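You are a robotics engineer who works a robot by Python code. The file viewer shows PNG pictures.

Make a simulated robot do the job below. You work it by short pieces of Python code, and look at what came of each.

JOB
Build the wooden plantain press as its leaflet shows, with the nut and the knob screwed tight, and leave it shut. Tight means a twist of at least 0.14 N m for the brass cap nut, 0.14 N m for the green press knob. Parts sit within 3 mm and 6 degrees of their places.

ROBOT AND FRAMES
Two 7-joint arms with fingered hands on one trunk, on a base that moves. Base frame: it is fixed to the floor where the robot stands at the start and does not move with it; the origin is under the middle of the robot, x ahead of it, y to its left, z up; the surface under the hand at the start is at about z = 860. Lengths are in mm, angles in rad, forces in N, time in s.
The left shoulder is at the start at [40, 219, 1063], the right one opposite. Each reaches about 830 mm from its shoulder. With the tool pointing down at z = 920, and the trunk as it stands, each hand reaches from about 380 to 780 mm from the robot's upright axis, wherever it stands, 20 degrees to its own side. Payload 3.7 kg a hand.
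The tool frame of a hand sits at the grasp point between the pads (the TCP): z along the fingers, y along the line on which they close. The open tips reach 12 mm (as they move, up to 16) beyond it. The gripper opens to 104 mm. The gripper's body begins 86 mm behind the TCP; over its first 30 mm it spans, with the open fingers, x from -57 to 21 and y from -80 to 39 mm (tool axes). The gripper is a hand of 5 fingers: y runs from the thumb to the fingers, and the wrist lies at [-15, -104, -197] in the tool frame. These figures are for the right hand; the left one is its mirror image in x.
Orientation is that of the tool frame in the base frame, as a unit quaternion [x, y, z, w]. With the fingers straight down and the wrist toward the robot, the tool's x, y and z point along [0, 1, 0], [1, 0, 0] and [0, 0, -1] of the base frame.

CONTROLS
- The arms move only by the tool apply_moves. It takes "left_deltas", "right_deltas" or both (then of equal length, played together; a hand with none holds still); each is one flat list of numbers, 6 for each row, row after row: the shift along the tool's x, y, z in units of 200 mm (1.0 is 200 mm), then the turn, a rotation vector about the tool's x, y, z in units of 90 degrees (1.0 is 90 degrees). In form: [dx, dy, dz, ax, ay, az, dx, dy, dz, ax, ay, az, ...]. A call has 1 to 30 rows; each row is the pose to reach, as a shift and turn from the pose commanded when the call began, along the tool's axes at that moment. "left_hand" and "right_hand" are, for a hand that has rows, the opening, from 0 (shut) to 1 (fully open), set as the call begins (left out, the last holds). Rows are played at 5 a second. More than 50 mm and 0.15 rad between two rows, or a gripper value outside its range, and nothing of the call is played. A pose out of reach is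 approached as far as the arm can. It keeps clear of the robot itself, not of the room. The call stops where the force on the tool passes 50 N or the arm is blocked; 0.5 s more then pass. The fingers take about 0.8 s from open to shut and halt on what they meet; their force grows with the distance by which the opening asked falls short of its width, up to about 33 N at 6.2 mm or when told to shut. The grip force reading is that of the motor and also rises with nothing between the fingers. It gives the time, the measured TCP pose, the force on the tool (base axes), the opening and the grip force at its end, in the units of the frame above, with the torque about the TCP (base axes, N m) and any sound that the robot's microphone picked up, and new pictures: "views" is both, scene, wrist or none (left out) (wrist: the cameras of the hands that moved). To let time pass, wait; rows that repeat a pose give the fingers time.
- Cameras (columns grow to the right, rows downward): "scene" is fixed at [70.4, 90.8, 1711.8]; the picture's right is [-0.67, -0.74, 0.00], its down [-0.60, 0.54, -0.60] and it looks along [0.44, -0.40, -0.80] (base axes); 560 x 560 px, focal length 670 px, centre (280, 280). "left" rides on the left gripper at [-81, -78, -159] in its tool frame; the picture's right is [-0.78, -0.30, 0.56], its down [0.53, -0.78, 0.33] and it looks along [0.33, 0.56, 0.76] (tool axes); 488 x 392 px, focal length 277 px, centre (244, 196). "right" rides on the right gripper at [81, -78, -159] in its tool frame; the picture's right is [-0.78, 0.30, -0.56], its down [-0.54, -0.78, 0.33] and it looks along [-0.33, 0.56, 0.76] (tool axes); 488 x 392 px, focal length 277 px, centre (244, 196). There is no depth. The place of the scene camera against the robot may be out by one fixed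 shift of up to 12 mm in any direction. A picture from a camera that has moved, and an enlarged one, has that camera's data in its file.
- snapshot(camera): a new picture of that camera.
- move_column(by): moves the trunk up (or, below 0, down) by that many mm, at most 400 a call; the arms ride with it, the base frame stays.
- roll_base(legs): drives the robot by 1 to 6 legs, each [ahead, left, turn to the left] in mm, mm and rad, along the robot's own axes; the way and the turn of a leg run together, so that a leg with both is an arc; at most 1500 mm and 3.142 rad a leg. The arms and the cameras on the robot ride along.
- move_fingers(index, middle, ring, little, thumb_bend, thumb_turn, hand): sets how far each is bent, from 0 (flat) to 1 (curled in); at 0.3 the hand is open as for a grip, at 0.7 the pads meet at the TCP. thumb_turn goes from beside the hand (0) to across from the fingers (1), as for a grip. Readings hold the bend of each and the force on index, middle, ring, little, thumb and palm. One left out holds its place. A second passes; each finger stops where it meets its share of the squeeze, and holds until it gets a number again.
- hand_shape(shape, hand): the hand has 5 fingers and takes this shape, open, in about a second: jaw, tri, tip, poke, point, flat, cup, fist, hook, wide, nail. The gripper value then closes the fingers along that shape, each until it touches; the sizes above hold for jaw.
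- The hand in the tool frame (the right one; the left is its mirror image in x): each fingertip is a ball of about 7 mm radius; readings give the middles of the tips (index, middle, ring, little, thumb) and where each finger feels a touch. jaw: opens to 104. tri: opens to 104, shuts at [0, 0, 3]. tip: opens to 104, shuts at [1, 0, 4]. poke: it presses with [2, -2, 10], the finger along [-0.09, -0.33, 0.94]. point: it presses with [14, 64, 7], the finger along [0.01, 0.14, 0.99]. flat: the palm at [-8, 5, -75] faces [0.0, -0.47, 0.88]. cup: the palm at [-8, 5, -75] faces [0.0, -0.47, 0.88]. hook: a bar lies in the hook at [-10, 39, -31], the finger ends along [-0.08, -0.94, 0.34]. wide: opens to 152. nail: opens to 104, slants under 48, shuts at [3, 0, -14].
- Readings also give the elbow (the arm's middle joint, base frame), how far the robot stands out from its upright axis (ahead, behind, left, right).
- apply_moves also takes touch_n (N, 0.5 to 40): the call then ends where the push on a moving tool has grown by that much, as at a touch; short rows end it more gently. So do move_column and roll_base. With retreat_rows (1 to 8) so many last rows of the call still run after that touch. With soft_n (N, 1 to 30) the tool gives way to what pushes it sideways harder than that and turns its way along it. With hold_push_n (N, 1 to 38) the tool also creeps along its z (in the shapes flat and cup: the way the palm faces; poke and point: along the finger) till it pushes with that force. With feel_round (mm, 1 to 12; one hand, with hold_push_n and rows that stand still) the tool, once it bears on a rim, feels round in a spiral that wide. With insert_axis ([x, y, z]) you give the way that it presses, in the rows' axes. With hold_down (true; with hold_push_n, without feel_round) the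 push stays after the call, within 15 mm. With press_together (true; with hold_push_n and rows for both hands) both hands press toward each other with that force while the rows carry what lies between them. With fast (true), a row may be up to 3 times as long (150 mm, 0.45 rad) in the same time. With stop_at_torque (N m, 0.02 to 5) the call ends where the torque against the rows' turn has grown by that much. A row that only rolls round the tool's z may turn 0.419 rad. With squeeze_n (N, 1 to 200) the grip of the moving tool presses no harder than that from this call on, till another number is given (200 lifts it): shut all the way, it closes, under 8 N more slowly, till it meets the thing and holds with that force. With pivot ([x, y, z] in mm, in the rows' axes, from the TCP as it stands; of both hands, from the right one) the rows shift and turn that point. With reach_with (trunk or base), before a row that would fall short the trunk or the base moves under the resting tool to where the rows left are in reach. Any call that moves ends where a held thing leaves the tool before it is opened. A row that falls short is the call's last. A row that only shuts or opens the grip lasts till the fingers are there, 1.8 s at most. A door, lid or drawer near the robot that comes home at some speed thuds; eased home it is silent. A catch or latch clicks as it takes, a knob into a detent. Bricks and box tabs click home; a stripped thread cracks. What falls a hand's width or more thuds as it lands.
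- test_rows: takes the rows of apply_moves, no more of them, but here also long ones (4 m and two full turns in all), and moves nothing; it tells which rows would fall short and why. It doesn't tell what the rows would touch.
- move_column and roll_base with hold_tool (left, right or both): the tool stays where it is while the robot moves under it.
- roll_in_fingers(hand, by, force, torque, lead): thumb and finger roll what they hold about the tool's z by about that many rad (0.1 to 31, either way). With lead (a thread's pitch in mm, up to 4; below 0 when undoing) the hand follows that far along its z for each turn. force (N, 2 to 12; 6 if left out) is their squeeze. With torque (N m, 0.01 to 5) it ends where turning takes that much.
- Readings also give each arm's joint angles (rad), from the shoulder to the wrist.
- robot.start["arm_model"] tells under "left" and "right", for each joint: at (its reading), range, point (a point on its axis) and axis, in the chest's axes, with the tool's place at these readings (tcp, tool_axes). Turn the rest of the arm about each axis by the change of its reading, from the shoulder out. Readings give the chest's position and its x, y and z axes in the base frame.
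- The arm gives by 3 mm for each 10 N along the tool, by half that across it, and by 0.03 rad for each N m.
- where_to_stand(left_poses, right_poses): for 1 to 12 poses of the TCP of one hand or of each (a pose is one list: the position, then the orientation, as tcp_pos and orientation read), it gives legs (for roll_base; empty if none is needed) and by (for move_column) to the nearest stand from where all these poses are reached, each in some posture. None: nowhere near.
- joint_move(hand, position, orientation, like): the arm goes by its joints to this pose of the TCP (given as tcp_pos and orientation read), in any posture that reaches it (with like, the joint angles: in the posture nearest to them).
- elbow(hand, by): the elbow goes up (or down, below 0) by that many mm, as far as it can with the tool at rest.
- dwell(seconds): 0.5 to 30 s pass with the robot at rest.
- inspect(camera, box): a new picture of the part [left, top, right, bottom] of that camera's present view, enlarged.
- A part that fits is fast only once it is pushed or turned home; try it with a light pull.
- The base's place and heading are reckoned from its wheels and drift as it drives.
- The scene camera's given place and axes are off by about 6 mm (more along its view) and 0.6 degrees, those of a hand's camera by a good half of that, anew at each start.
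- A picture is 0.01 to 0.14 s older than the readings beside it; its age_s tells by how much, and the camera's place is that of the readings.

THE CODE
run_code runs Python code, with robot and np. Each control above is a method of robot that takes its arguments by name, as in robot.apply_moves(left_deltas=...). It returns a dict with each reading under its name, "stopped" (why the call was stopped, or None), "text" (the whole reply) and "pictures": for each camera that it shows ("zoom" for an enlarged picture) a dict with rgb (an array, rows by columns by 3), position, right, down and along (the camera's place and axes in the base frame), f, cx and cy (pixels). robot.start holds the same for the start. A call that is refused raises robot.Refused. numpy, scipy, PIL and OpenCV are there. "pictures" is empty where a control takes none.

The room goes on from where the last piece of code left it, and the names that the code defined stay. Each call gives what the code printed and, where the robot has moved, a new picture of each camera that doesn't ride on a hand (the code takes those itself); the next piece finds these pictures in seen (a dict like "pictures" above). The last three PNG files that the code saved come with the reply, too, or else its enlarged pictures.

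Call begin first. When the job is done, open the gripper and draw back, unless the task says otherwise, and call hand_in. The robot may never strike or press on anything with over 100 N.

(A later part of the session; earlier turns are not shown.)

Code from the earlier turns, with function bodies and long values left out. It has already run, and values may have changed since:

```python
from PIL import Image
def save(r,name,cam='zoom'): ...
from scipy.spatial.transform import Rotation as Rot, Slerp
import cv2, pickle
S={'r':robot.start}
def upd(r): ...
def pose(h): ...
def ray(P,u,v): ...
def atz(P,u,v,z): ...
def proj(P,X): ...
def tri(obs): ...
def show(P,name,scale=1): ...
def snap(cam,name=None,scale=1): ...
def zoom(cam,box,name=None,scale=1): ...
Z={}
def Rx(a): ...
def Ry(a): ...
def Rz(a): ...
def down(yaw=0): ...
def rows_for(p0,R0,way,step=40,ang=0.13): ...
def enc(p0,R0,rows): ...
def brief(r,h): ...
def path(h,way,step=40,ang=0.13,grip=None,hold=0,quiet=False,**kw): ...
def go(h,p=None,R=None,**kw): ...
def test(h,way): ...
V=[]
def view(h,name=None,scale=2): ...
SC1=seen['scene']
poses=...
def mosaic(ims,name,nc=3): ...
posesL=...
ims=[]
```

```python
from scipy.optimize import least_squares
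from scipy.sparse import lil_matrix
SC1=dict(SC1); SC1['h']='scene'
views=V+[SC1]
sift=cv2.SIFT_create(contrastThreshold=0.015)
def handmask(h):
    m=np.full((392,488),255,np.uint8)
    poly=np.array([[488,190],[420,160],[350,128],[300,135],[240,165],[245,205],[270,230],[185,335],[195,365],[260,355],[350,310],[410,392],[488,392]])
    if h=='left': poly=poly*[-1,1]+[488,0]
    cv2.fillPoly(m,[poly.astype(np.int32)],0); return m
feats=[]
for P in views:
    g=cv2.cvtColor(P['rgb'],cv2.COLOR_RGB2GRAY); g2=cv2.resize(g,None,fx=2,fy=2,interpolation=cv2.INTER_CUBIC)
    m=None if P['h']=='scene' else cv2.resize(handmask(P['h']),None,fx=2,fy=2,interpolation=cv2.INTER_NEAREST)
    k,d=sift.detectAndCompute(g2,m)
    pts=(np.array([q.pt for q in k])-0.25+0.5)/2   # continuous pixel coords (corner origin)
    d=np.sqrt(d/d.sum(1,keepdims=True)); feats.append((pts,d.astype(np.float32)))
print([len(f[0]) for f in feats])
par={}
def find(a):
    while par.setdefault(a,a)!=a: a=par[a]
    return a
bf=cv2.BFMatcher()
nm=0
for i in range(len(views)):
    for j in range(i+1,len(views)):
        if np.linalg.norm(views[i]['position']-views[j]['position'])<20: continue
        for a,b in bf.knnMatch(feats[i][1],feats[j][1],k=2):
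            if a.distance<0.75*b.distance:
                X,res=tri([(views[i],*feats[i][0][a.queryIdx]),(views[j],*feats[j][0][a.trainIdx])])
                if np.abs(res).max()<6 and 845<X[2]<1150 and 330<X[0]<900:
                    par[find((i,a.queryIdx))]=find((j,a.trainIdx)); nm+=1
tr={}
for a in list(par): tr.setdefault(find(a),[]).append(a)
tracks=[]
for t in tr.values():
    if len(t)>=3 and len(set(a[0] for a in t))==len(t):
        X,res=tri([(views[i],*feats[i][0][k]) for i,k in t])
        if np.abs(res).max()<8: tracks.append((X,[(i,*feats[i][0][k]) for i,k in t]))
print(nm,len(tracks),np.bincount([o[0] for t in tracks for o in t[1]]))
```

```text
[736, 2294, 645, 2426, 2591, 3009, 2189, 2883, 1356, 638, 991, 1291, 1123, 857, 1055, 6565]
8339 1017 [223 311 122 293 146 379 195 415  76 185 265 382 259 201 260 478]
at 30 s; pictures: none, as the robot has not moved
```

```python
import time
def camRT(P):
    R=np.array([P['right'],P['down'],P['along']],float).T
    U,_,Vt=np.linalg.svd(R); return U@Vt,np.array(P['position'],float)
obs=np.array([(ti,o[0],o[1],o[2]) for ti,t in enumerate(tracks) for o in t[1]])
TI=obs[:,0].astype(int);VI=obs[:,1].astype(int);UV=obs[:,2:]
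hidx={'left':0,'right':1,'scene':2}
nv=len(views)
def tri_all(Rs,Cs,w=None):
    f=np.array([P['f'] for P in views])[VI]; c=np.array([[P['cx'],P['cy']] for P in views])[VI]
    dc=np.c_[(UV-c)/f[:,None],np.ones(len(UV))]; d=np.einsum('nij,nj->ni',Rs[VI],dc); d/=np.linalg.norm(d,axis=1,keepdims=True)
    X0=np.array([t[0] for t in tracks]); wt=(f/np.linalg.norm(X0[TI]-Cs[VI],axis=1))**2
    if w is not None: wt=wt*w
    M=(np.eye(3)-d[:,:,None]*d[:,None,:])*wt[:,None,None]
    A=np.zeros((len(tracks),3,3));b=np.zeros((len(tracks),3)); np.add.at(A,TI,M); np.add.at(b,TI,np.einsum('nij,nj->ni',M,Cs[VI]))
    X=np.linalg.solve(A+1e-9*np.eye(3),b[...,None])[...,0]
    xc=np.einsum('nji,nj->ni',Rs[VI],X[TI]-Cs[VI]); return X, c+f[:,None]*xc[:,:2]/xc[:,2:]-UV
def cams(x,base):
    Rs=[];Cs=[]
    for i,P in enumerate(views):
        R,C=base[i]; e=x[hidx[P['h']]*6:][:6]; q=x[18+6*i:][:6] if len(x)>18 else np.zeros(6)
        Rs.append(R@Rot.from_rotvec((e[3:]+q[3:])/1000).as_matrix()); Cs.append(C+R@(e[:3]+q[:3]))
    return np.array(Rs),np.array(Cs)
baseA=[camRT(P) for P in views]
nom={}
for h in ('left','right'):
    L=[P for P in V if P['h']==h]
    nom[h]=(Rot.from_matrix([P['tR'].T@camRT(P)[0] for P in L]).mean().as_matrix(),np.mean([P['tR'].T@(P['position']-P['tp']) for P in L],0))
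print(nom)
baseB=[(P['tR']@nom[P['h']][0],P['tp']+P['tR']@nom[P['h']][1]) if P['h']!='scene' else camRT(P) for P in views]
sol={}
for nm_,base in (('cam',baseA),('tcp',baseB)):
    w=np.ones(len(UV)); x=np.zeros(18)
    for it in range(3):
        fun=lambda x: np.r_[(tri_all(*cams(x,base),w)[1]*np.sqrt(w)[:,None]).ravel(), x/np.tile([4,4,4,6,6,6],3)]
        x=least_squares(fun,x).x; e=np.linalg.norm(tri_all(*cams(x,base),w)[1],axis=1); w=1/(1+(e/0.6)**2)
    print(nm_,'median',np.median(e),x.reshape(3,6)); sol[nm_]=(x,w)
```

```text
{'left': (array([[-0.776,  0.535,  0.335],
       [-0.296, -0.777,  0.556],
       [ 0.557,  0.332,  0.761]]), array([ -81.544,  -78.134, -157.844])), 'right': (array([[-0.776, -0.535, -0.335],
       [ 0.296, -0.777,  0.556],
       [-0.557,  0.332,  0.761]]), array([  81.558,  -77.98 , -158.545]))}
cam median 0.3757861442780335 [[-0.653  1.468  0.185 -3.938  7.034 -0.544]
 [-1.54   2.57   5.465  4.099 -3.543 -1.445]
 [-1.846  1.166 -1.602 -2.852 -9.597 -1.625]]
tcp median 0.30323900291217276 [[-0.444  2.391  1.215 -3.266  8.349 -1.483]
 [-2.285  1.545  6.479  0.396 -2.959 -1.896]
 [-3.376 -0.753 -1.196 -5.452 -7.991 -2.307]]
at 30 s; pictures: none, as the robot has not moved
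```

```python
baseM=[(Rot.from_matrix([a[0],b[0]]).mean().as_matrix(),(a[1]+b[1])/2) for a,b in zip(baseA,baseB)]
x0,w=sol['tcp']; x=np.r_[x0,np.zeros(6*nv)]
sig=np.r_[np.tile([4,4,4,6,6,6],3),np.tile([.6,.6,.6,1.2,1.2,1.2],nv-1),[.01]*6]
for it in range(3):
    fun=lambda x: np.r_[(tri_all(*cams(x,baseM),w)[1]*np.sqrt(w)[:,None]).ravel()/0.4, x/sig]
    so=least_squares(fun,x,max_nfev=8); x=so.x; X,res=tri_all(*cams(x,baseM),w); e=np.linalg.norm(res,axis=1); w=1/(1+(e/0.4)**2)
print(np.median(e)); print(x[:18].reshape(3,6)); cov=np.linalg.inv(so.jac.T@so.jac); print(np.sqrt(np.diag(cov))[:18].reshape(3,6))
Rs,Cs=cams(x,baseM)
for nm_,base in (('cam',baseA),('tcp',baseB),('mean',baseM)):
    R2,C2=cams(x[:18],base)
    print(nm_,(C2-Cs)[:-1].std(0),np.array([Rot.from_matrix(a@b.T).as_rotvec()*1000 for a,b in zip(R2,Rs)])[:-1].std(0))
XC=x.copy()
tb=X[(X[:,2]<870)&(X[:,2]>850)]; print(len(tb),np.percentile(tb[:,2],[10,25,50,75,90]))
```

```text
0.17616834073250048
[[ 1.309  2.378  0.526 -3.49   4.515 -1.468]
 [-2.075  2.373  5.713  1.862 -2.523 -2.276]
 [-2.597 -2.19  -3.148 -6.575 -8.15  -3.153]]
[[0.902 0.702 0.822 1.376 1.242 1.272]
 [0.779 0.81  0.83  1.308 1.288 1.267]
 [1.307 1.47  1.513 1.336 1.419 1.341]]
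cam [0.829 0.416 0.316] [0.986 0.654 0.752]
tcp [0.515 0.443 0.425] [1.05  0.669 0.799]
mean [0.535 0.158 0.24 ] [0.648 0.515 0.507]
228 [857.314 858.888 859.689 860.904 865.   ]
at 30 s; pictures: none, as the robot has not moved
```

```python
HE={h:XC[6*i:6*i+6].copy() for h,i in hidx.items()}
def fix(P,h):
    P=dict(P); R,C=camRT(P); P['h']=h; P['raw']=(R.copy(),C.copy())
    if h!='scene':
        tp,tR=(P['tp'],P['tR']) if 'tp' in P else pose(h)
        P['tp']=tp;P['tR']=tR
        R=Rot.from_matrix([R,tR@nom[h][0]]).mean().as_matrix(); C=(C+tp+tR@nom[h][1])/2
        P['tR2']=R@nom[h][0].T; P['tp2']=C-P['tR2']@nom[h][1]
    e=HE[h]; C=C+R@e[:3]; R=R@Rot.from_rotvec(e[3:]/1000).as_matrix()
    P['position']=C;P['right'],P['down'],P['along']=R.T
    return P
def cam(h,name=None,scale=2): return fix(snap(h,name,scale),h)
def look(h,X,size,name=None,scale=2):
    "enlarged picture about world point X, size = field in mm (width)"
    P=cam(h); u,v=proj(P,X); z=(np.array(X)-P['position'])@P['along']
    W,H=(560,560) if h=='scene' else (488,392)
    hw=min(size/2*P['f']/z,W/2); hh=hw*H/W
    u=np.clip(u,hw,W-hw); v=np.clip(v,hh,H-hh)
    Q=fix(zoom(h,[u-hw,v-hh,u+hw,v+hh]),h)
    if scale!=1:
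        Q['rgb']=cv2.resize(Q['rgb'],None,fx=scale,fy=scale,interpolation=cv2.INTER_CUBIC)
        Q['f']*=scale;Q['cx']*=scale;Q['cy']*=scale
    if name: Image.fromarray(Q['rgb']).save(name)
    return Q
Z['Lbolt']=look('left',[492,-153,900],130,'a.png')
Z['Lknob']=look('left',[396,-156,875],110,'b.png')
Z['Lnut']=look('left',[403,-307,868],110,'c.png')
print(Z['Lbolt']['position'])
```

```text
[ 312.173  -45.15  1214.061]
at 30 s; pictures: a.png, b.png, c.png
```

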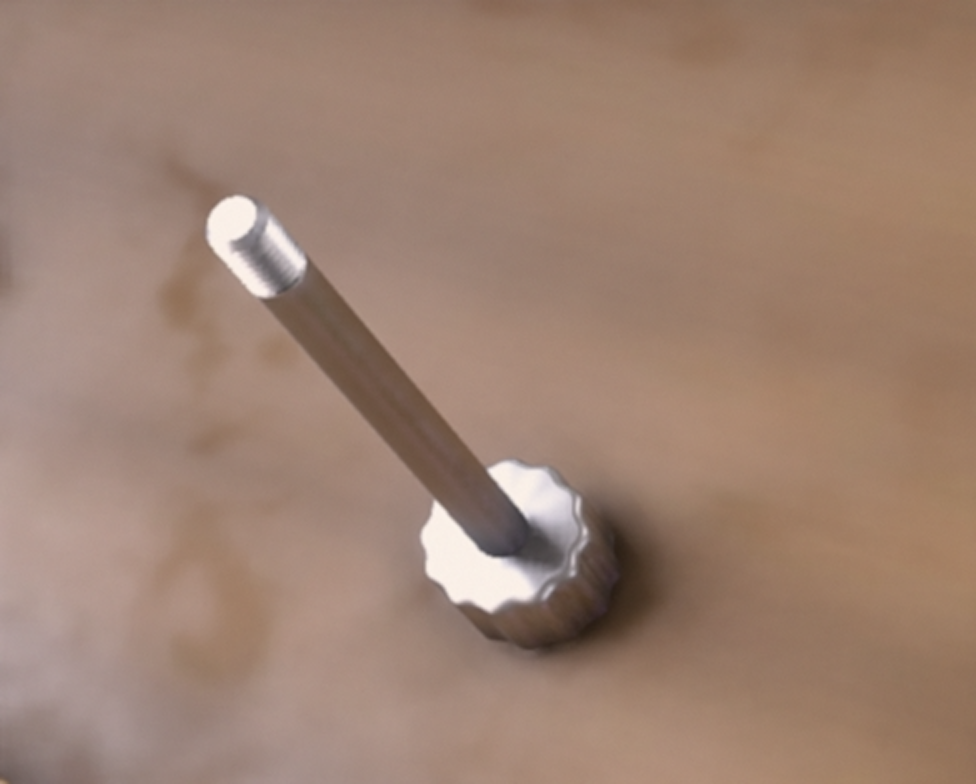

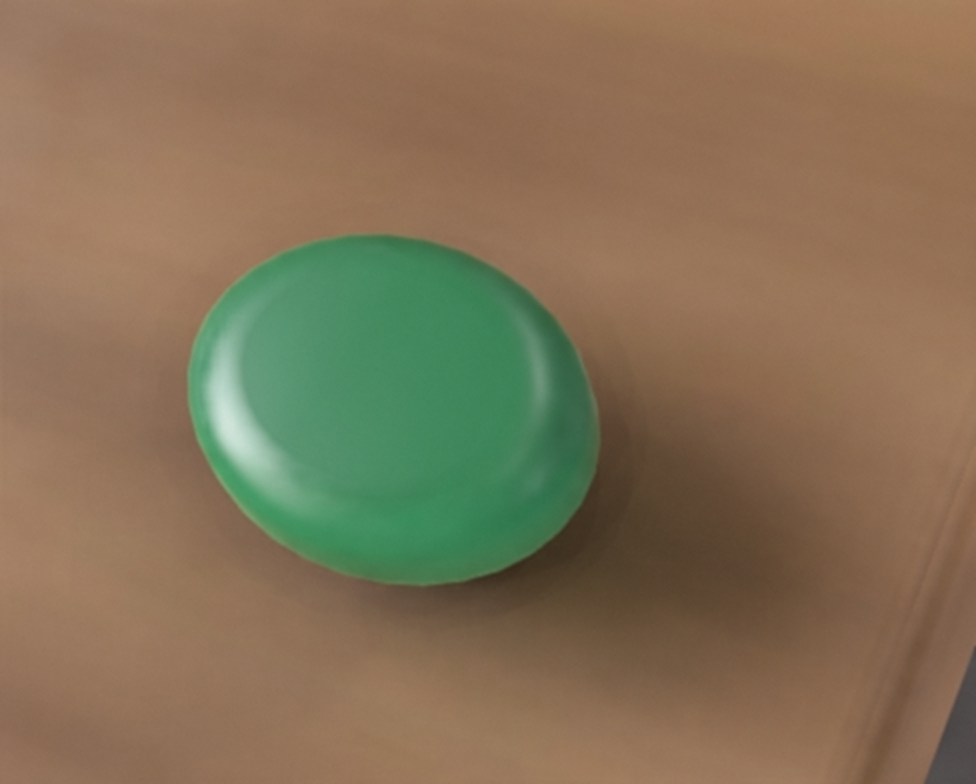

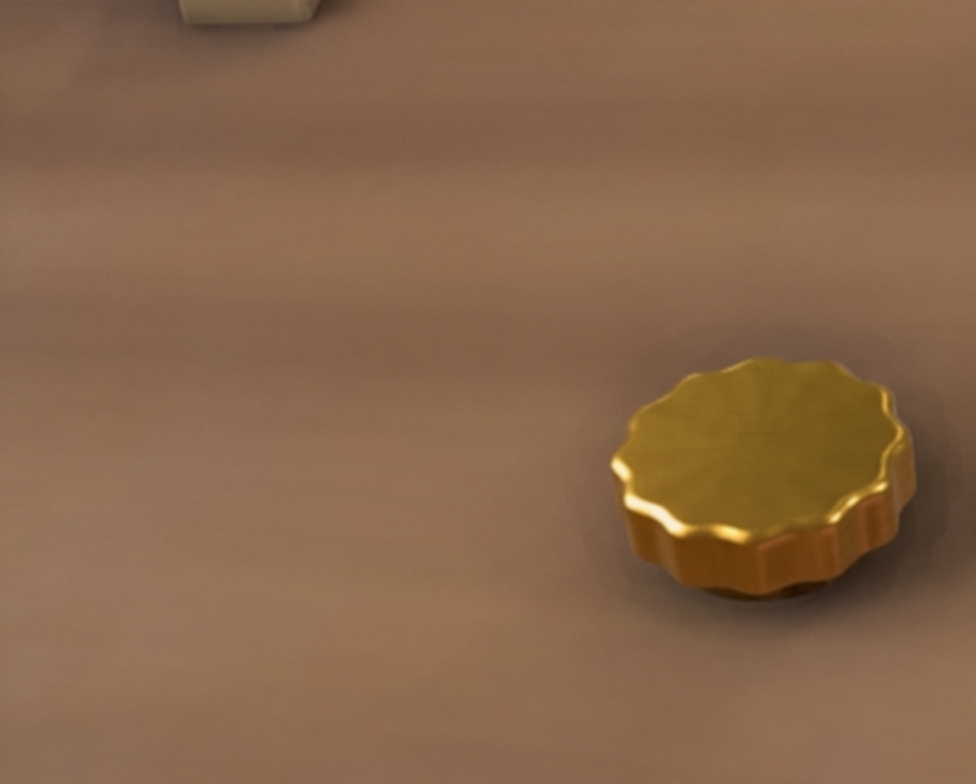

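```python
go('left',[560,110,1040],down(0)); upd(robot.dwell(seconds=0.5))
go('right',[520,-200,1050],down(30)); upd(robot.dwell(seconds=0.5))
Z['Lm']=look('left',[600,-15,885],130,'a.png')
Z['Rm']=look('right',[600,-15,885],130,'b.png')
Z['Sm']=look('scene',[600,-15,885],140,'c.png')
```

```text
left t=31.6 pos [560.0, 110.8, 1040.1] F [0.0, -1.6, 0.4] M [0.0, 0.03, -0.03] open 104.0 ff 0.1 stopped: None
   err [0.  0.8 0.1] ang [-0.08 -0.24 -0.16]
right t=34.1 pos [523.4, -196.6, 1051.8] F [-0.4, 0.3, -0.1] M [0.01, -0.04, 0.04] open 103.8 ff 0.0 stopped: None
   err [3.4 3.4 1.8] ang [-0.47 -0.13 -0.16]
at 35 s; pictures: scene, a.png, b.png, c.png
```

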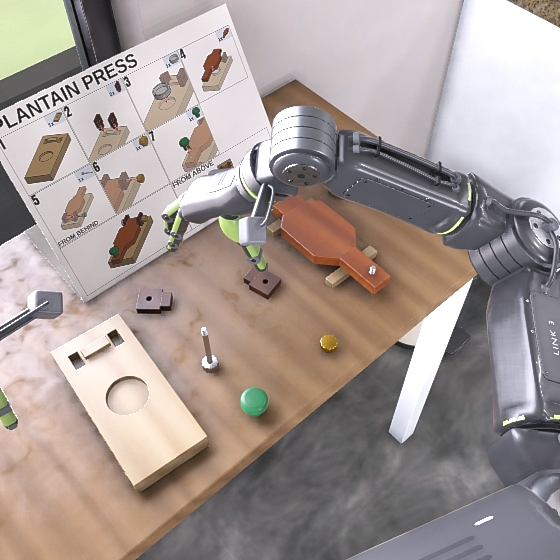

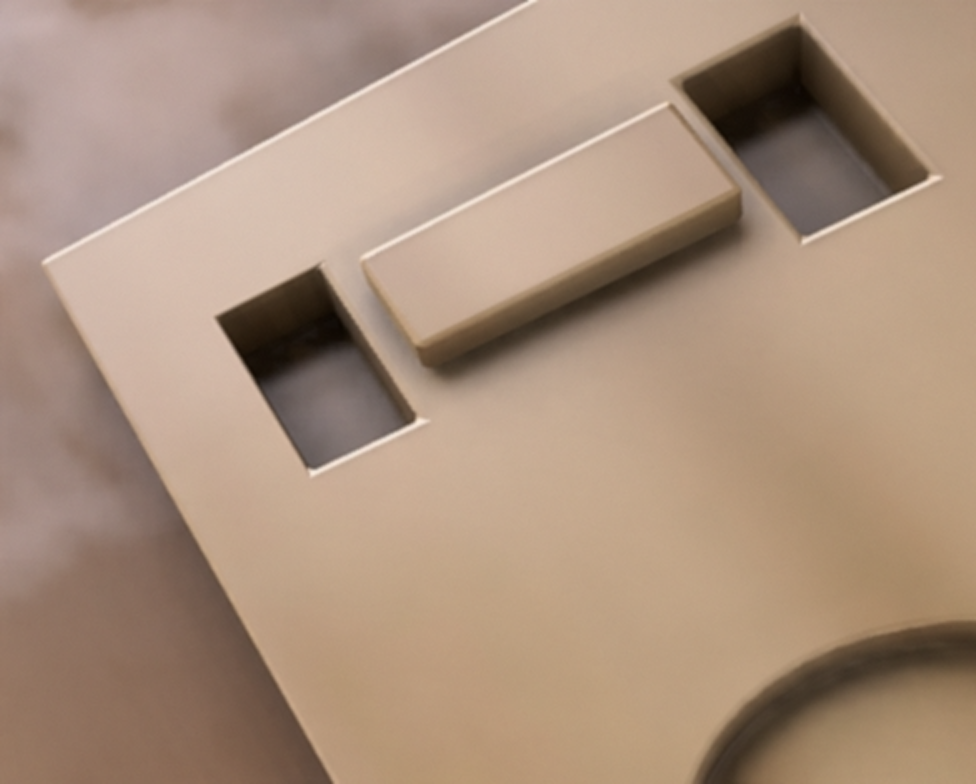

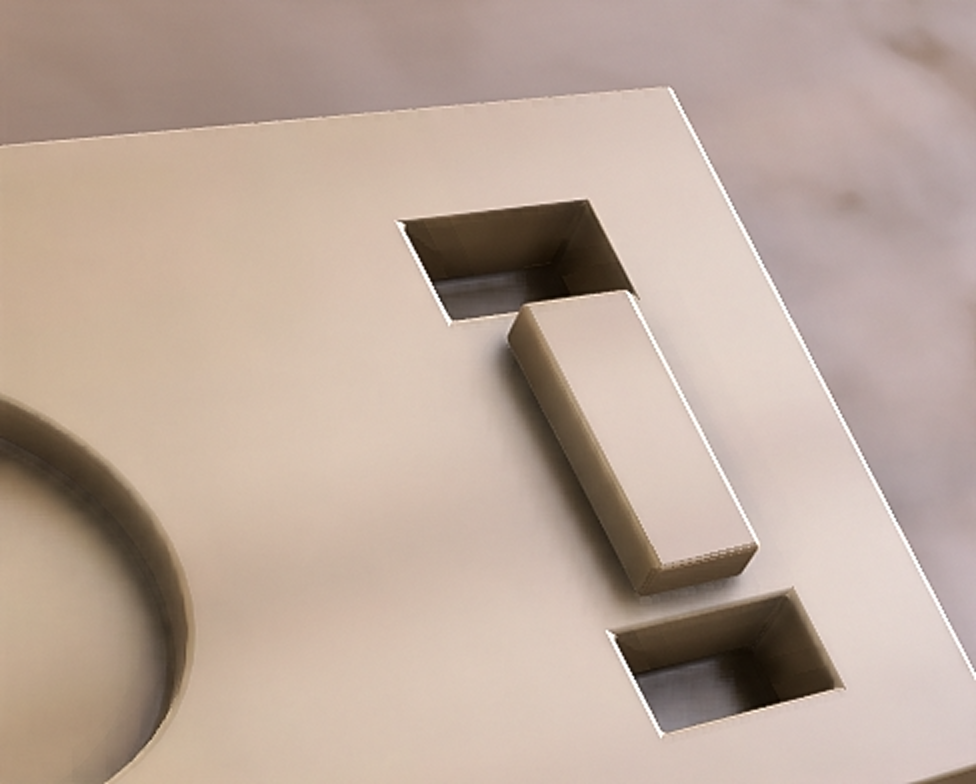

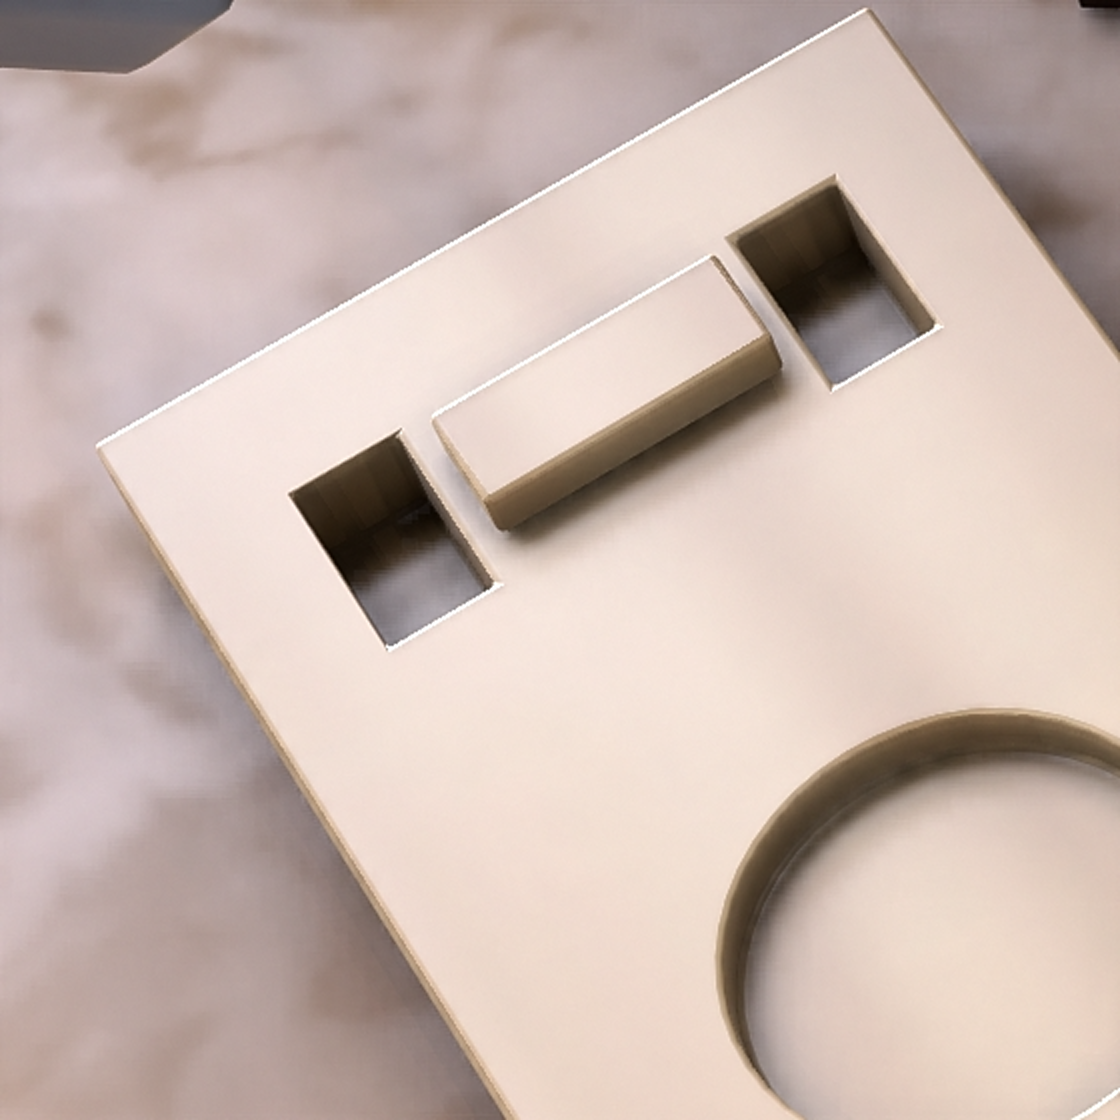

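```python
L,Rr,Sc=Z['Lm'],Z['Rm'],Z['Sm']
pts=dict(
 baseFL=[(43,262),(670,86),(96,446)],
 mL_fl=[(214,317),(588,198),(288,493)],
 mL_fr=[(326,261),(638,299),(402,428)],
 mL_nr=[(429,421),(450,325),(503,585)],
 mL_nl=[(311,476),(396,220),(387,652)],
 mR_fl=[(670,79),(794,587),(725,237)],
 mR_fr=[(801,14),(845,688),(837,173)],
 mR_nr=[(942,178),(661,737),(943,326)],
 mR_nl=[(803,243),(606,631),(832,392)],
 blk_fl=[(362,260),(630,291),(432,416)],
 blk_fr=[(668,102),(757,544),(714,255)],
 blk_nr=[(738,188),(659,567),(768,334)],
 blk_nl=[(418,348),(524,306),(486,497)])
G={}
for k,v in pts.items():
    X,res=tri([(P,*uv) for P,uv in zip((L,Rr,Sc),v)]); G[k]=X; print(k,X.round(1),res)
mL=np.mean([G[k] for k in G if k[:2]=='mL'],0); mR=np.mean([G[k] for k in G if k[:2]=='mR'],0)
print(mL,mR,np.linalg.norm(mL-mR),np.degrees(np.arctan2(*(mL-mR)[1::-1]))-90)
for m in ('mL','mR'): print(np.linalg.norm(G[m+'_fl']-G[m+'_fr']),np.linalg.norm(G[m+'_fl']-G[m+'_nl']))
Z['RcA']=look('right',[635,-155,870],90,'a.png')
Z['ScA']=look('scene',[635,-155,870],100,'b.png')
Z['Sbase']=look('scene',[500,-20,870],290,'c.png')
```

```text
baseFL [649.1  21.  890.2] [[-0.1, 2.2], [2.2, -0.5], [0.9, -0.2]]
mL_fl [626.9   6.6 890.4] [[0.7, 1.7], [2.6, -0.7], [0.4, 0.8]]
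mL_fr [625.6  -9.1 890.1] [[0.0, 2.0], [3.2, -1.1], [1.6, 1.0]]
mL_nr [598.3  -6.6 889.9] [[0.2, 2.2], [2.4, -0.5], [0.6, -0.1]]
mL_nl [599.5   9.1 890.1] [[0.0, 2.9], [3.1, -0.6], [1.1, -0.1]]
mR_fl [622.6 -54.8 890.2] [[0.5, 2.0], [2.2, -0.7], [0.4, 0.2]]
mR_fr [621.  -70.6 890.4] [[1.5, 1.0], [2.3, -0.5], [-0.5, 1.3]]
mR_nr [593.1 -68.1 889.8] [[1.2, 1.7], [2.6, -0.7], [0.0, 0.8]]
mR_nl [594.4 -52.4 889.9] [[0.6, 3.1], [3.0, -0.8], [0.6, -0.2]]
blk_fl [619.5 -11.7 898. ] [[0.1, 0.1], [0.6, -0.3], [0.3, 0.5]]
blk_fr [615.9 -50.6 898.4] [[2.6, 3.0], [3.5, -0.5], [-1.5, 0.5]]
blk_nr [601.5 -49.4 898.1] [[1.7, 2.8], [4.2, -1.2], [0.2, 1.4]]
blk_nl [604.6 -10.4 898. ] [[1.8, -0.2], [3.5, -1.7], [0.6, 3.7]]
[612.587   0.026 890.124] [607.792 -61.448 890.044] 61.6611581520041 -4.460042390938511
15.774073167060408 27.555831285402636
15.903966710684642 28.31464783958083
at 35 s; pictures: a.png, b.png, c.png
```

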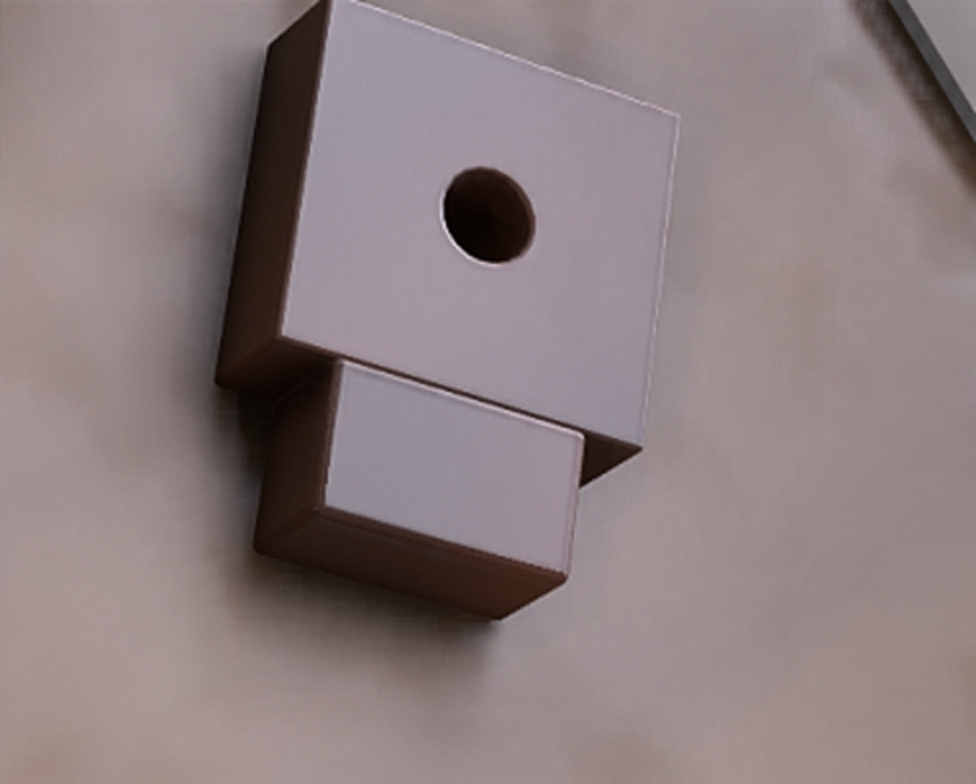

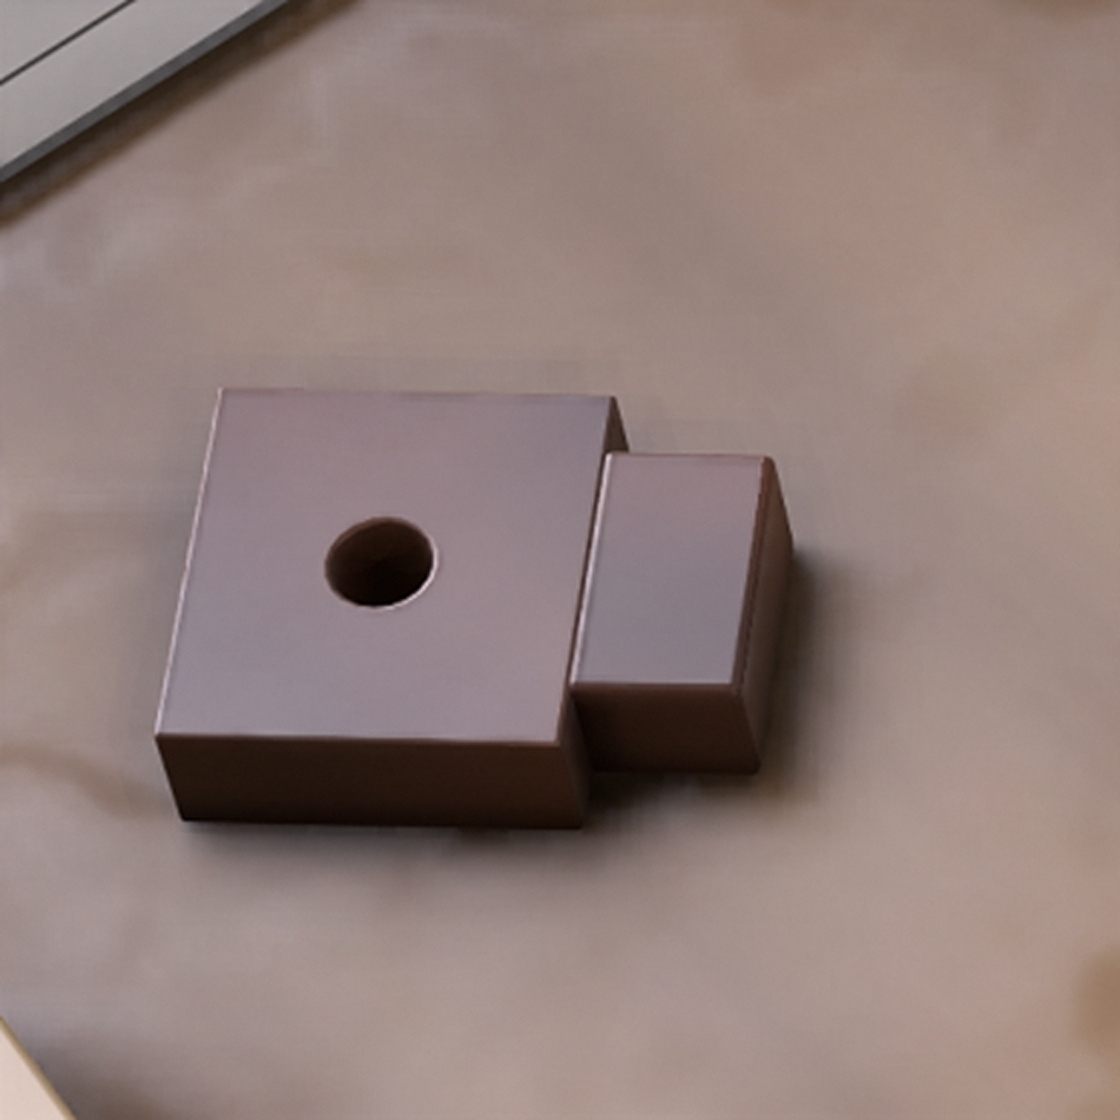

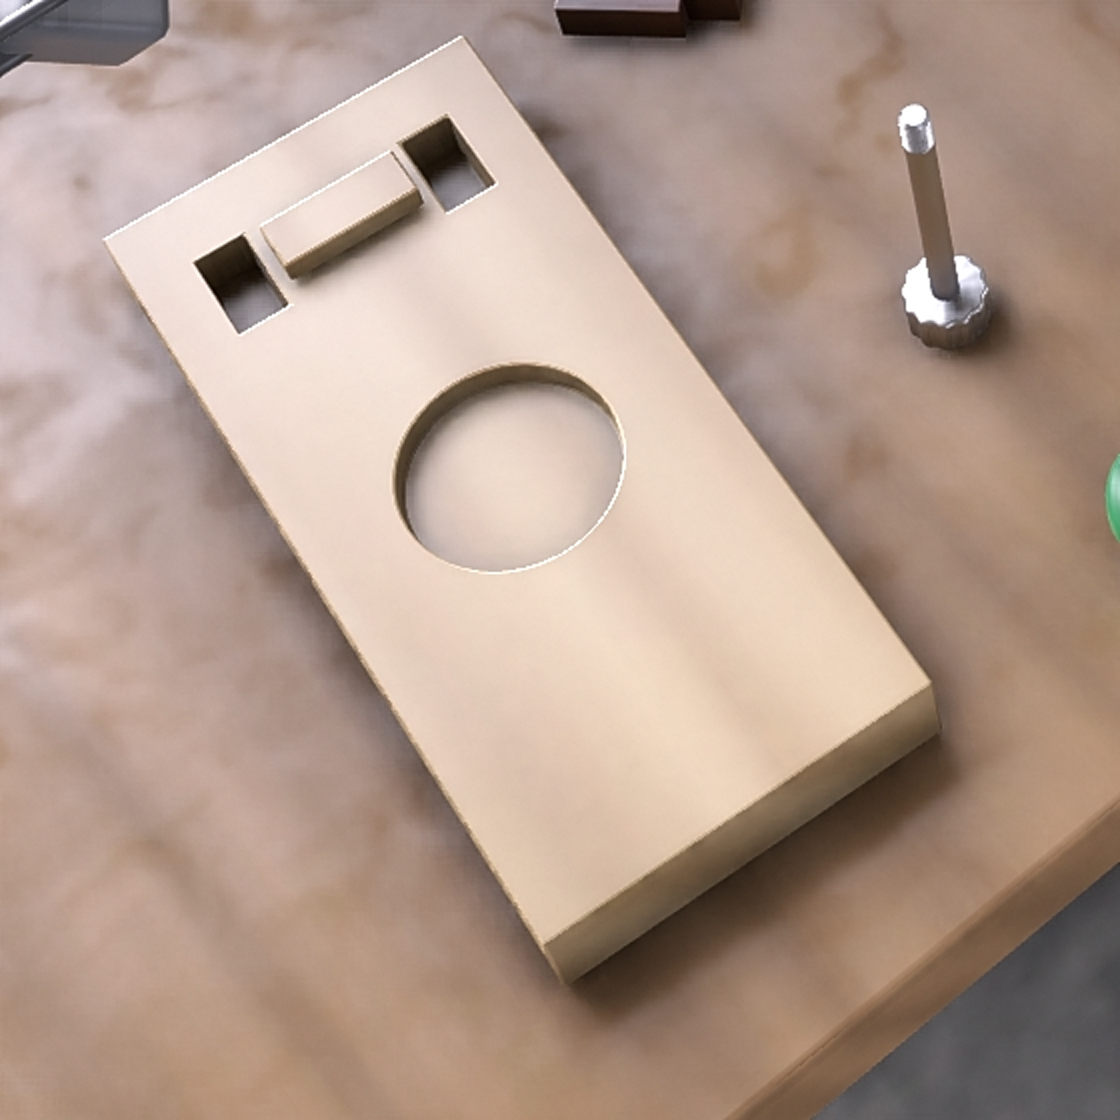

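```python
A,B=Z['RcA'],Z['ScA']
for k,(a,b) in dict(h1=((680,115),(220,388)),s1=((642,449),(613,397)),s2=((281,336),(559,743)),t1=((567,577),(769,457)),t2=((321,506),(738,685)),hole=((487,216),(382,563)),bot=((215,382),(582,827))).items():
    X,res=tri([(A,*a),(B,*b)]); G['cA'+k]=X; print(k,X.round(1),res)
G['cAh2']=atz(B,157,735,G['cAh1'][2]); print(G['cAh2'])
d=lambda a,b: np.linalg.norm(G[a]-G[b]).round(1)
print('len',d('cAh1','cAs1'),d('cAh2','cAs2'),'wid',d('cAs1','cAs2'),d('cAh1','cAh2'),'tenon',d('cAt1','cAt2'))
ax=(G['cAs1']+G['cAs2']-G['cAh1']-G['cAh2']);ax/=np.linalg.norm(ax); sh=(G['cAs1']+G['cAs2'])/2
print('axis',ax,np.degrees(np.arctan2(ax[1],ax[0])),'hole from shoulder',(G['cAhole']-sh)@ax,'tenon len',((G['cAt1']+G['cAt2'])/2-sh)@ax, 'hole d',np.linalg.norm(atz(B,325,570,874)-atz(B,439,556,874)))
B=Z['Sbase']
bc=[atz(B,*uv,890) for uv in [(104,239),(463,36),(932,682),(544,946)]]; print(np.array(bc))
print([np.linalg.norm(bc[i]-bc[i-1]).round(1) for i in range(4)], np.degrees(np.arctan2(*(bc[0]-bc[3]+bc[1]-bc[2])[1::-1])))
def circ(P,uvs,z):
    Q=np.array([atz(P,*uv,z)[:2] for uv in uvs]); s=np.linalg.lstsq(np.c_[2*Q,np.ones(len(Q))],(Q**2).sum(1),rcond=None)[0]
    r=np.sqrt(s[2]+s[:2]@s[:2]); return s[:2],2*r,(np.linalg.norm(Q-s[:2],axis=1)-r).round(1)
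print('recess',circ(B,[(392,485),(525,362),(627,452),(492,574),(430,400),(590,535),(600,388)],890))
print('bolt tip',tri([(B,914,115),(Z['Lbolt'],233,218)]))
print('bolt headtop',tri([(B,946,290),(Z['Lbolt'],502,535)]))
Z['Rbolt']=look('right',[492,-153,900],130,'a.png')
Z['Rlev']=look('right',[600,-440,885],130,'b.png')
```

```text
h1 [ 668.3 -141.6  874.2] [[1.9, -0.8], [1.0, 2.0]]
s1 [ 644.1 -167.4  874. ] [[1.9, -1.1], [1.2, 1.9]]
s2 [ 616.6 -141.9  874.5] [[0.7, -0.5], [0.5, 0.6]]
t1 [ 629.2 -173.8  874.5] [[1.1, -0.7], [0.8, 1.0]]
t2 [ 610.3 -156.9  875.7] [[0.8, -0.6], [0.7, 0.8]]
hole [ 642.4 -141.3  874.7] [[2.4, -1.4], [1.6, 2.4]]
bot [ 616.  -141.7  861.7] [[1.8, -1.4], [1.6, 1.7]]
[ 641.142 -116.128  874.167]
len 35.4 35.6 wid 37.5 37.2 tenon 25.3
axis [-0.687 -0.727  0.001] -133.35950321969455 hole from shoulder -18.00119107383527 tenon len 15.062228332169092 hole d 10.063260444469062
[[649.393  20.647 890.   ]
 [640.013 -87.76  890.   ]
 [401.592 -67.84  890.   ]
 [410.418  41.377 890.   ]]
[np.float64(239.9), np.float64(108.8), np.float64(239.3), np.float64(109.6)] -4.8669279856855585
recess (array([520.488, -23.072]), np.float64(60.14023262421219), array([-0. , -0.1, -0.1,  0. ,  0. ,  0. ,  0.2]))
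bolt tip (array([ 490.634, -140.647,  969.892]), [[-0.8, 0.2], [1.3, -1.2]])
bolt headtop (array([ 476.745, -132.948,  909.144]), [[-0.9, 0.6], [1.1, -1.9]])
at 35 s; pictures: a.png, b.png
```

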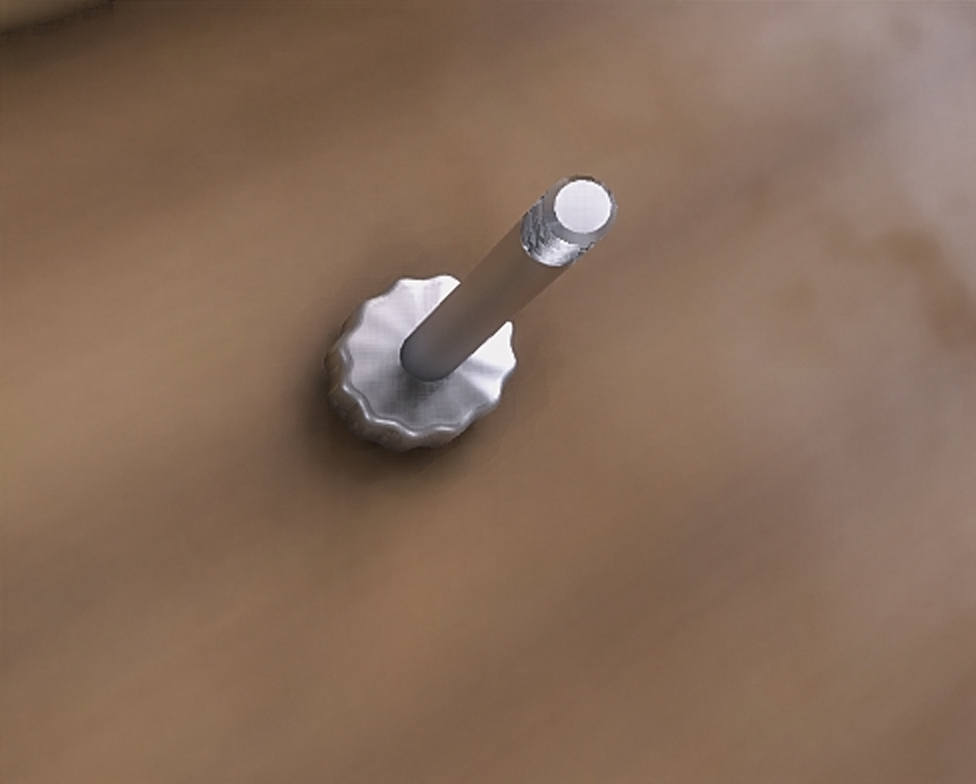

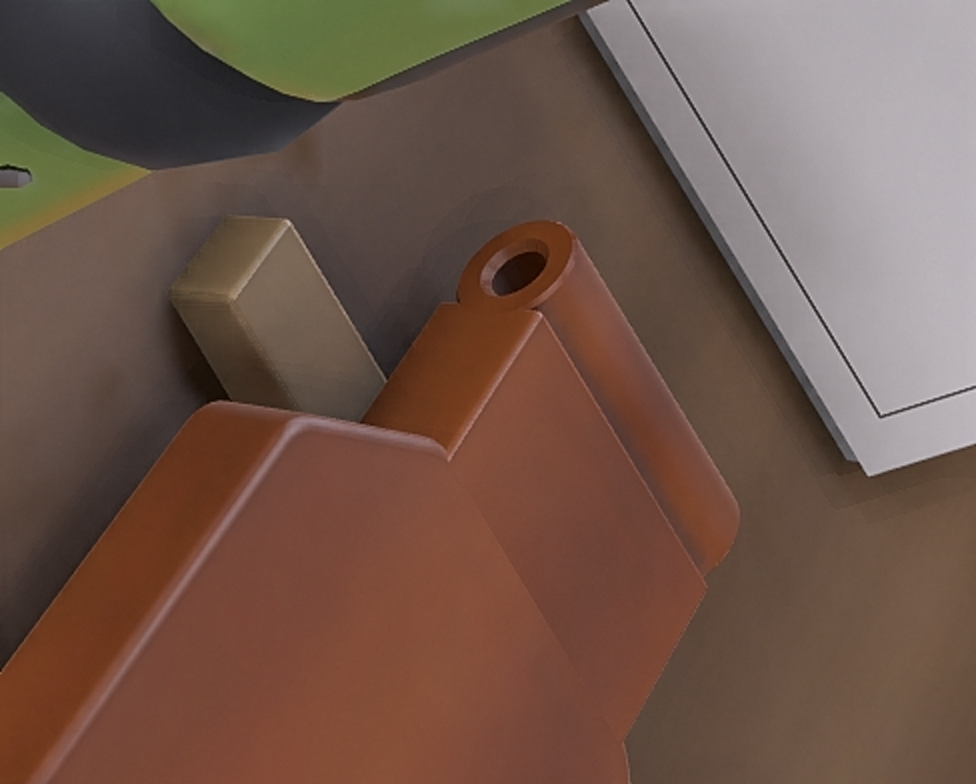

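```python
B=Z['Sbase']
print('bolt tip',tri([(B,914,115),(Z['Lbolt'],233,218),(Z['Rbolt'],583,206)]))
X,res=tri([(B,946,290),(Z['Lbolt'],502,535),(Z['Rbolt'],428,356)]);print('bolt headtop',X,res)
print(circ(Z['Rbolt'],[(445,276),(402,279),(341,340),(345,382),(368,420),(408,436),(455,430),(497,405),(517,365),(511,323)],X[2]))
print(circ(Z['Rbolt'],[(400,356),(428,380),(408,374),(446,374)],X[2]))
go('right',[480,-400,1060],down(0)); upd(robot.dwell(seconds=0.5))
Z['RcB']=look('right',[548,-300,870],90,'a.png')
Z['Rlev2']=look('right',[530,-440,885],300,'b.png')
Z['Rnut']=look('right',[403,-307,870],80,'c.png')
```

```text
bolt tip (array([ 494.519, -143.003,  963.589]), [[-0.4, -1.5], [5.9, 0.9], [0.7, -4.0]])
bolt headtop [ 494.594 -143.021  874.332] [[-0.8, -1.0], [7.4, -0.1], [1.8, -4.6]]
(array([ 494.434, -143.463]), np.float64(23.221975803948737), array([-0.1,  0.1,  0.2, -0.2,  0.2,  0. , -0.3,  0.1,  0.1, -0.1]))
(array([ 494.253, -143.286]), np.float64(7.422398552074563), array([-0. , -0.1,  0. ,  0. ]))
right t=36.8 pos [474.8, -401.6, 1057.9] F [-0.2, -0.6, -0.3] M [-0.03, 0.0, -0.01] open 103.8 ff 0.1 stopped: None
   err [-5.2 -1.6 -2.1] ang [ 0.    0.32 -0.16]
at 37 s; pictures: scene, a.png, b.png, c.png
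```

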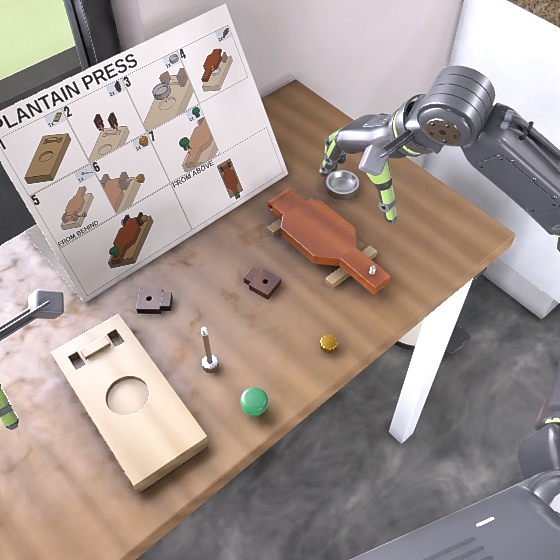

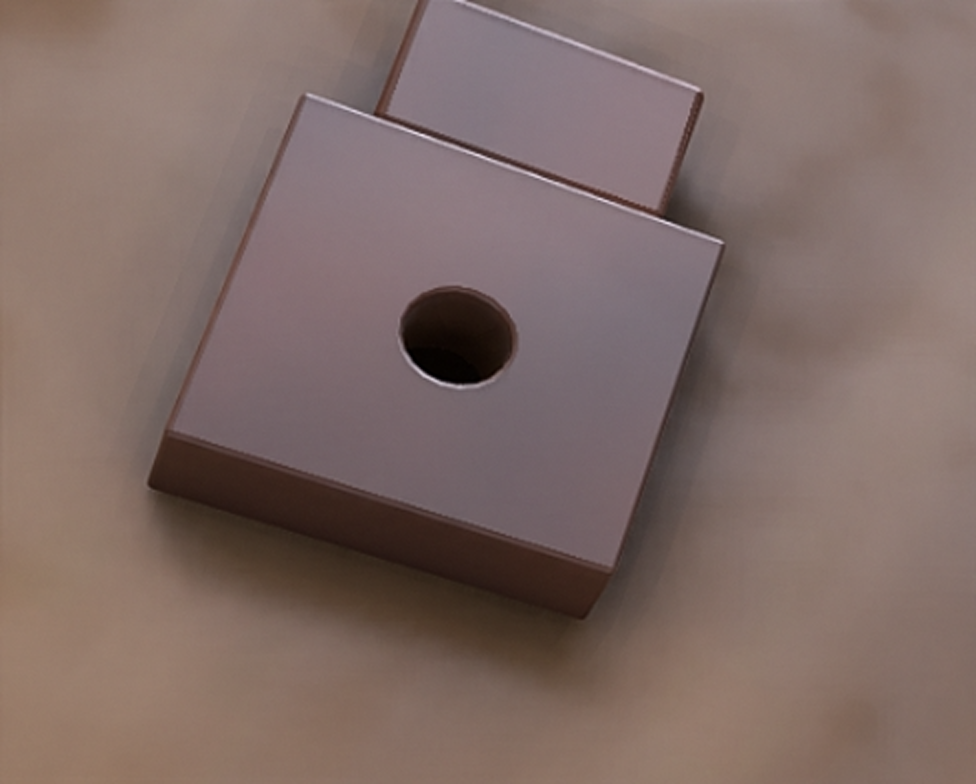

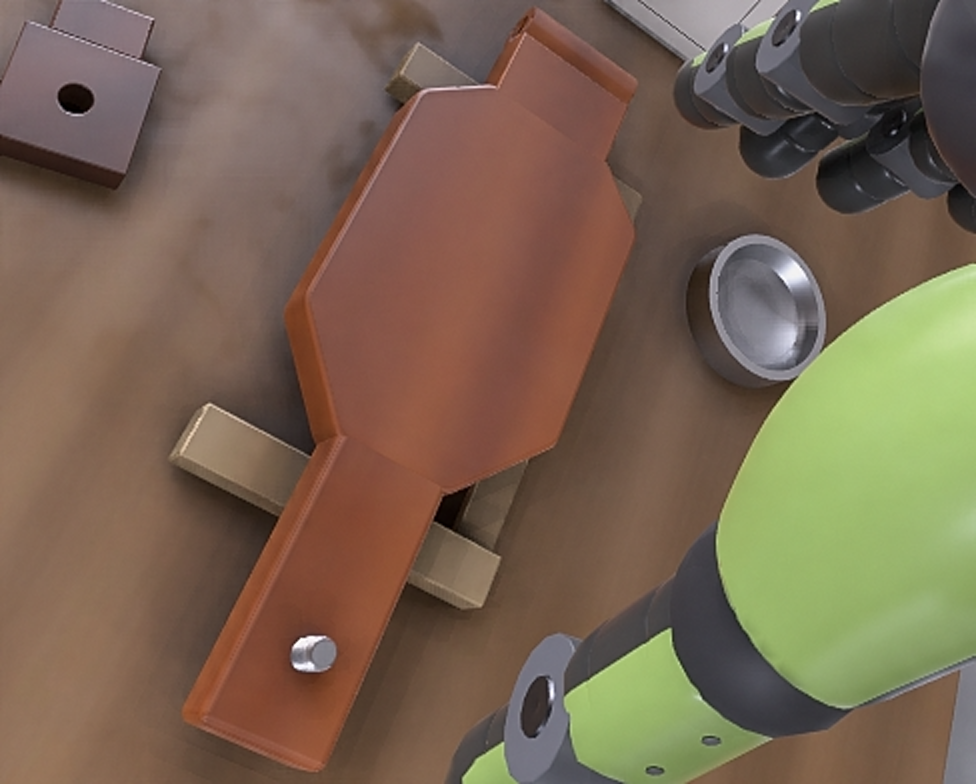

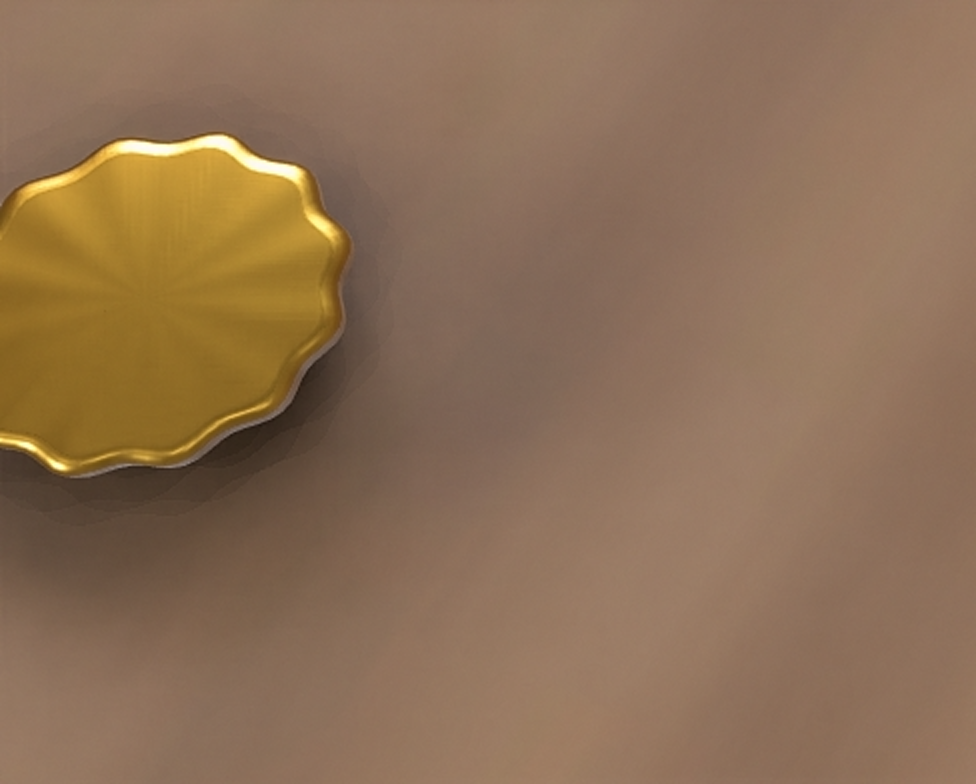

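```python
go('right',[480,-580,1060],down(0)); upd(robot.dwell(seconds=0.5))
Z['ScB']=look('scene',[548,-300,870],100,'a.png')
Z['Slev2']=look('scene',[530,-450,885],270,'b.png')
Z['Rlev3']=look('right',[540,-480,885],300,'c.png')
Z['Snut']=look('scene',[403,-307,870],100)
```

```text
right t=38.8 pos [480.9, -581.6, 1059.0] F [0.0, -0.4, -0.6] M [-0.02, -0.01, 0.01] open 103.8 ff 0.1 stopped: None
   err [ 0.9 -1.6 -1. ] ang [ 0.   -0.49  0.  ]
at 39 s; pictures: scene, a.png, b.png, c.png
```

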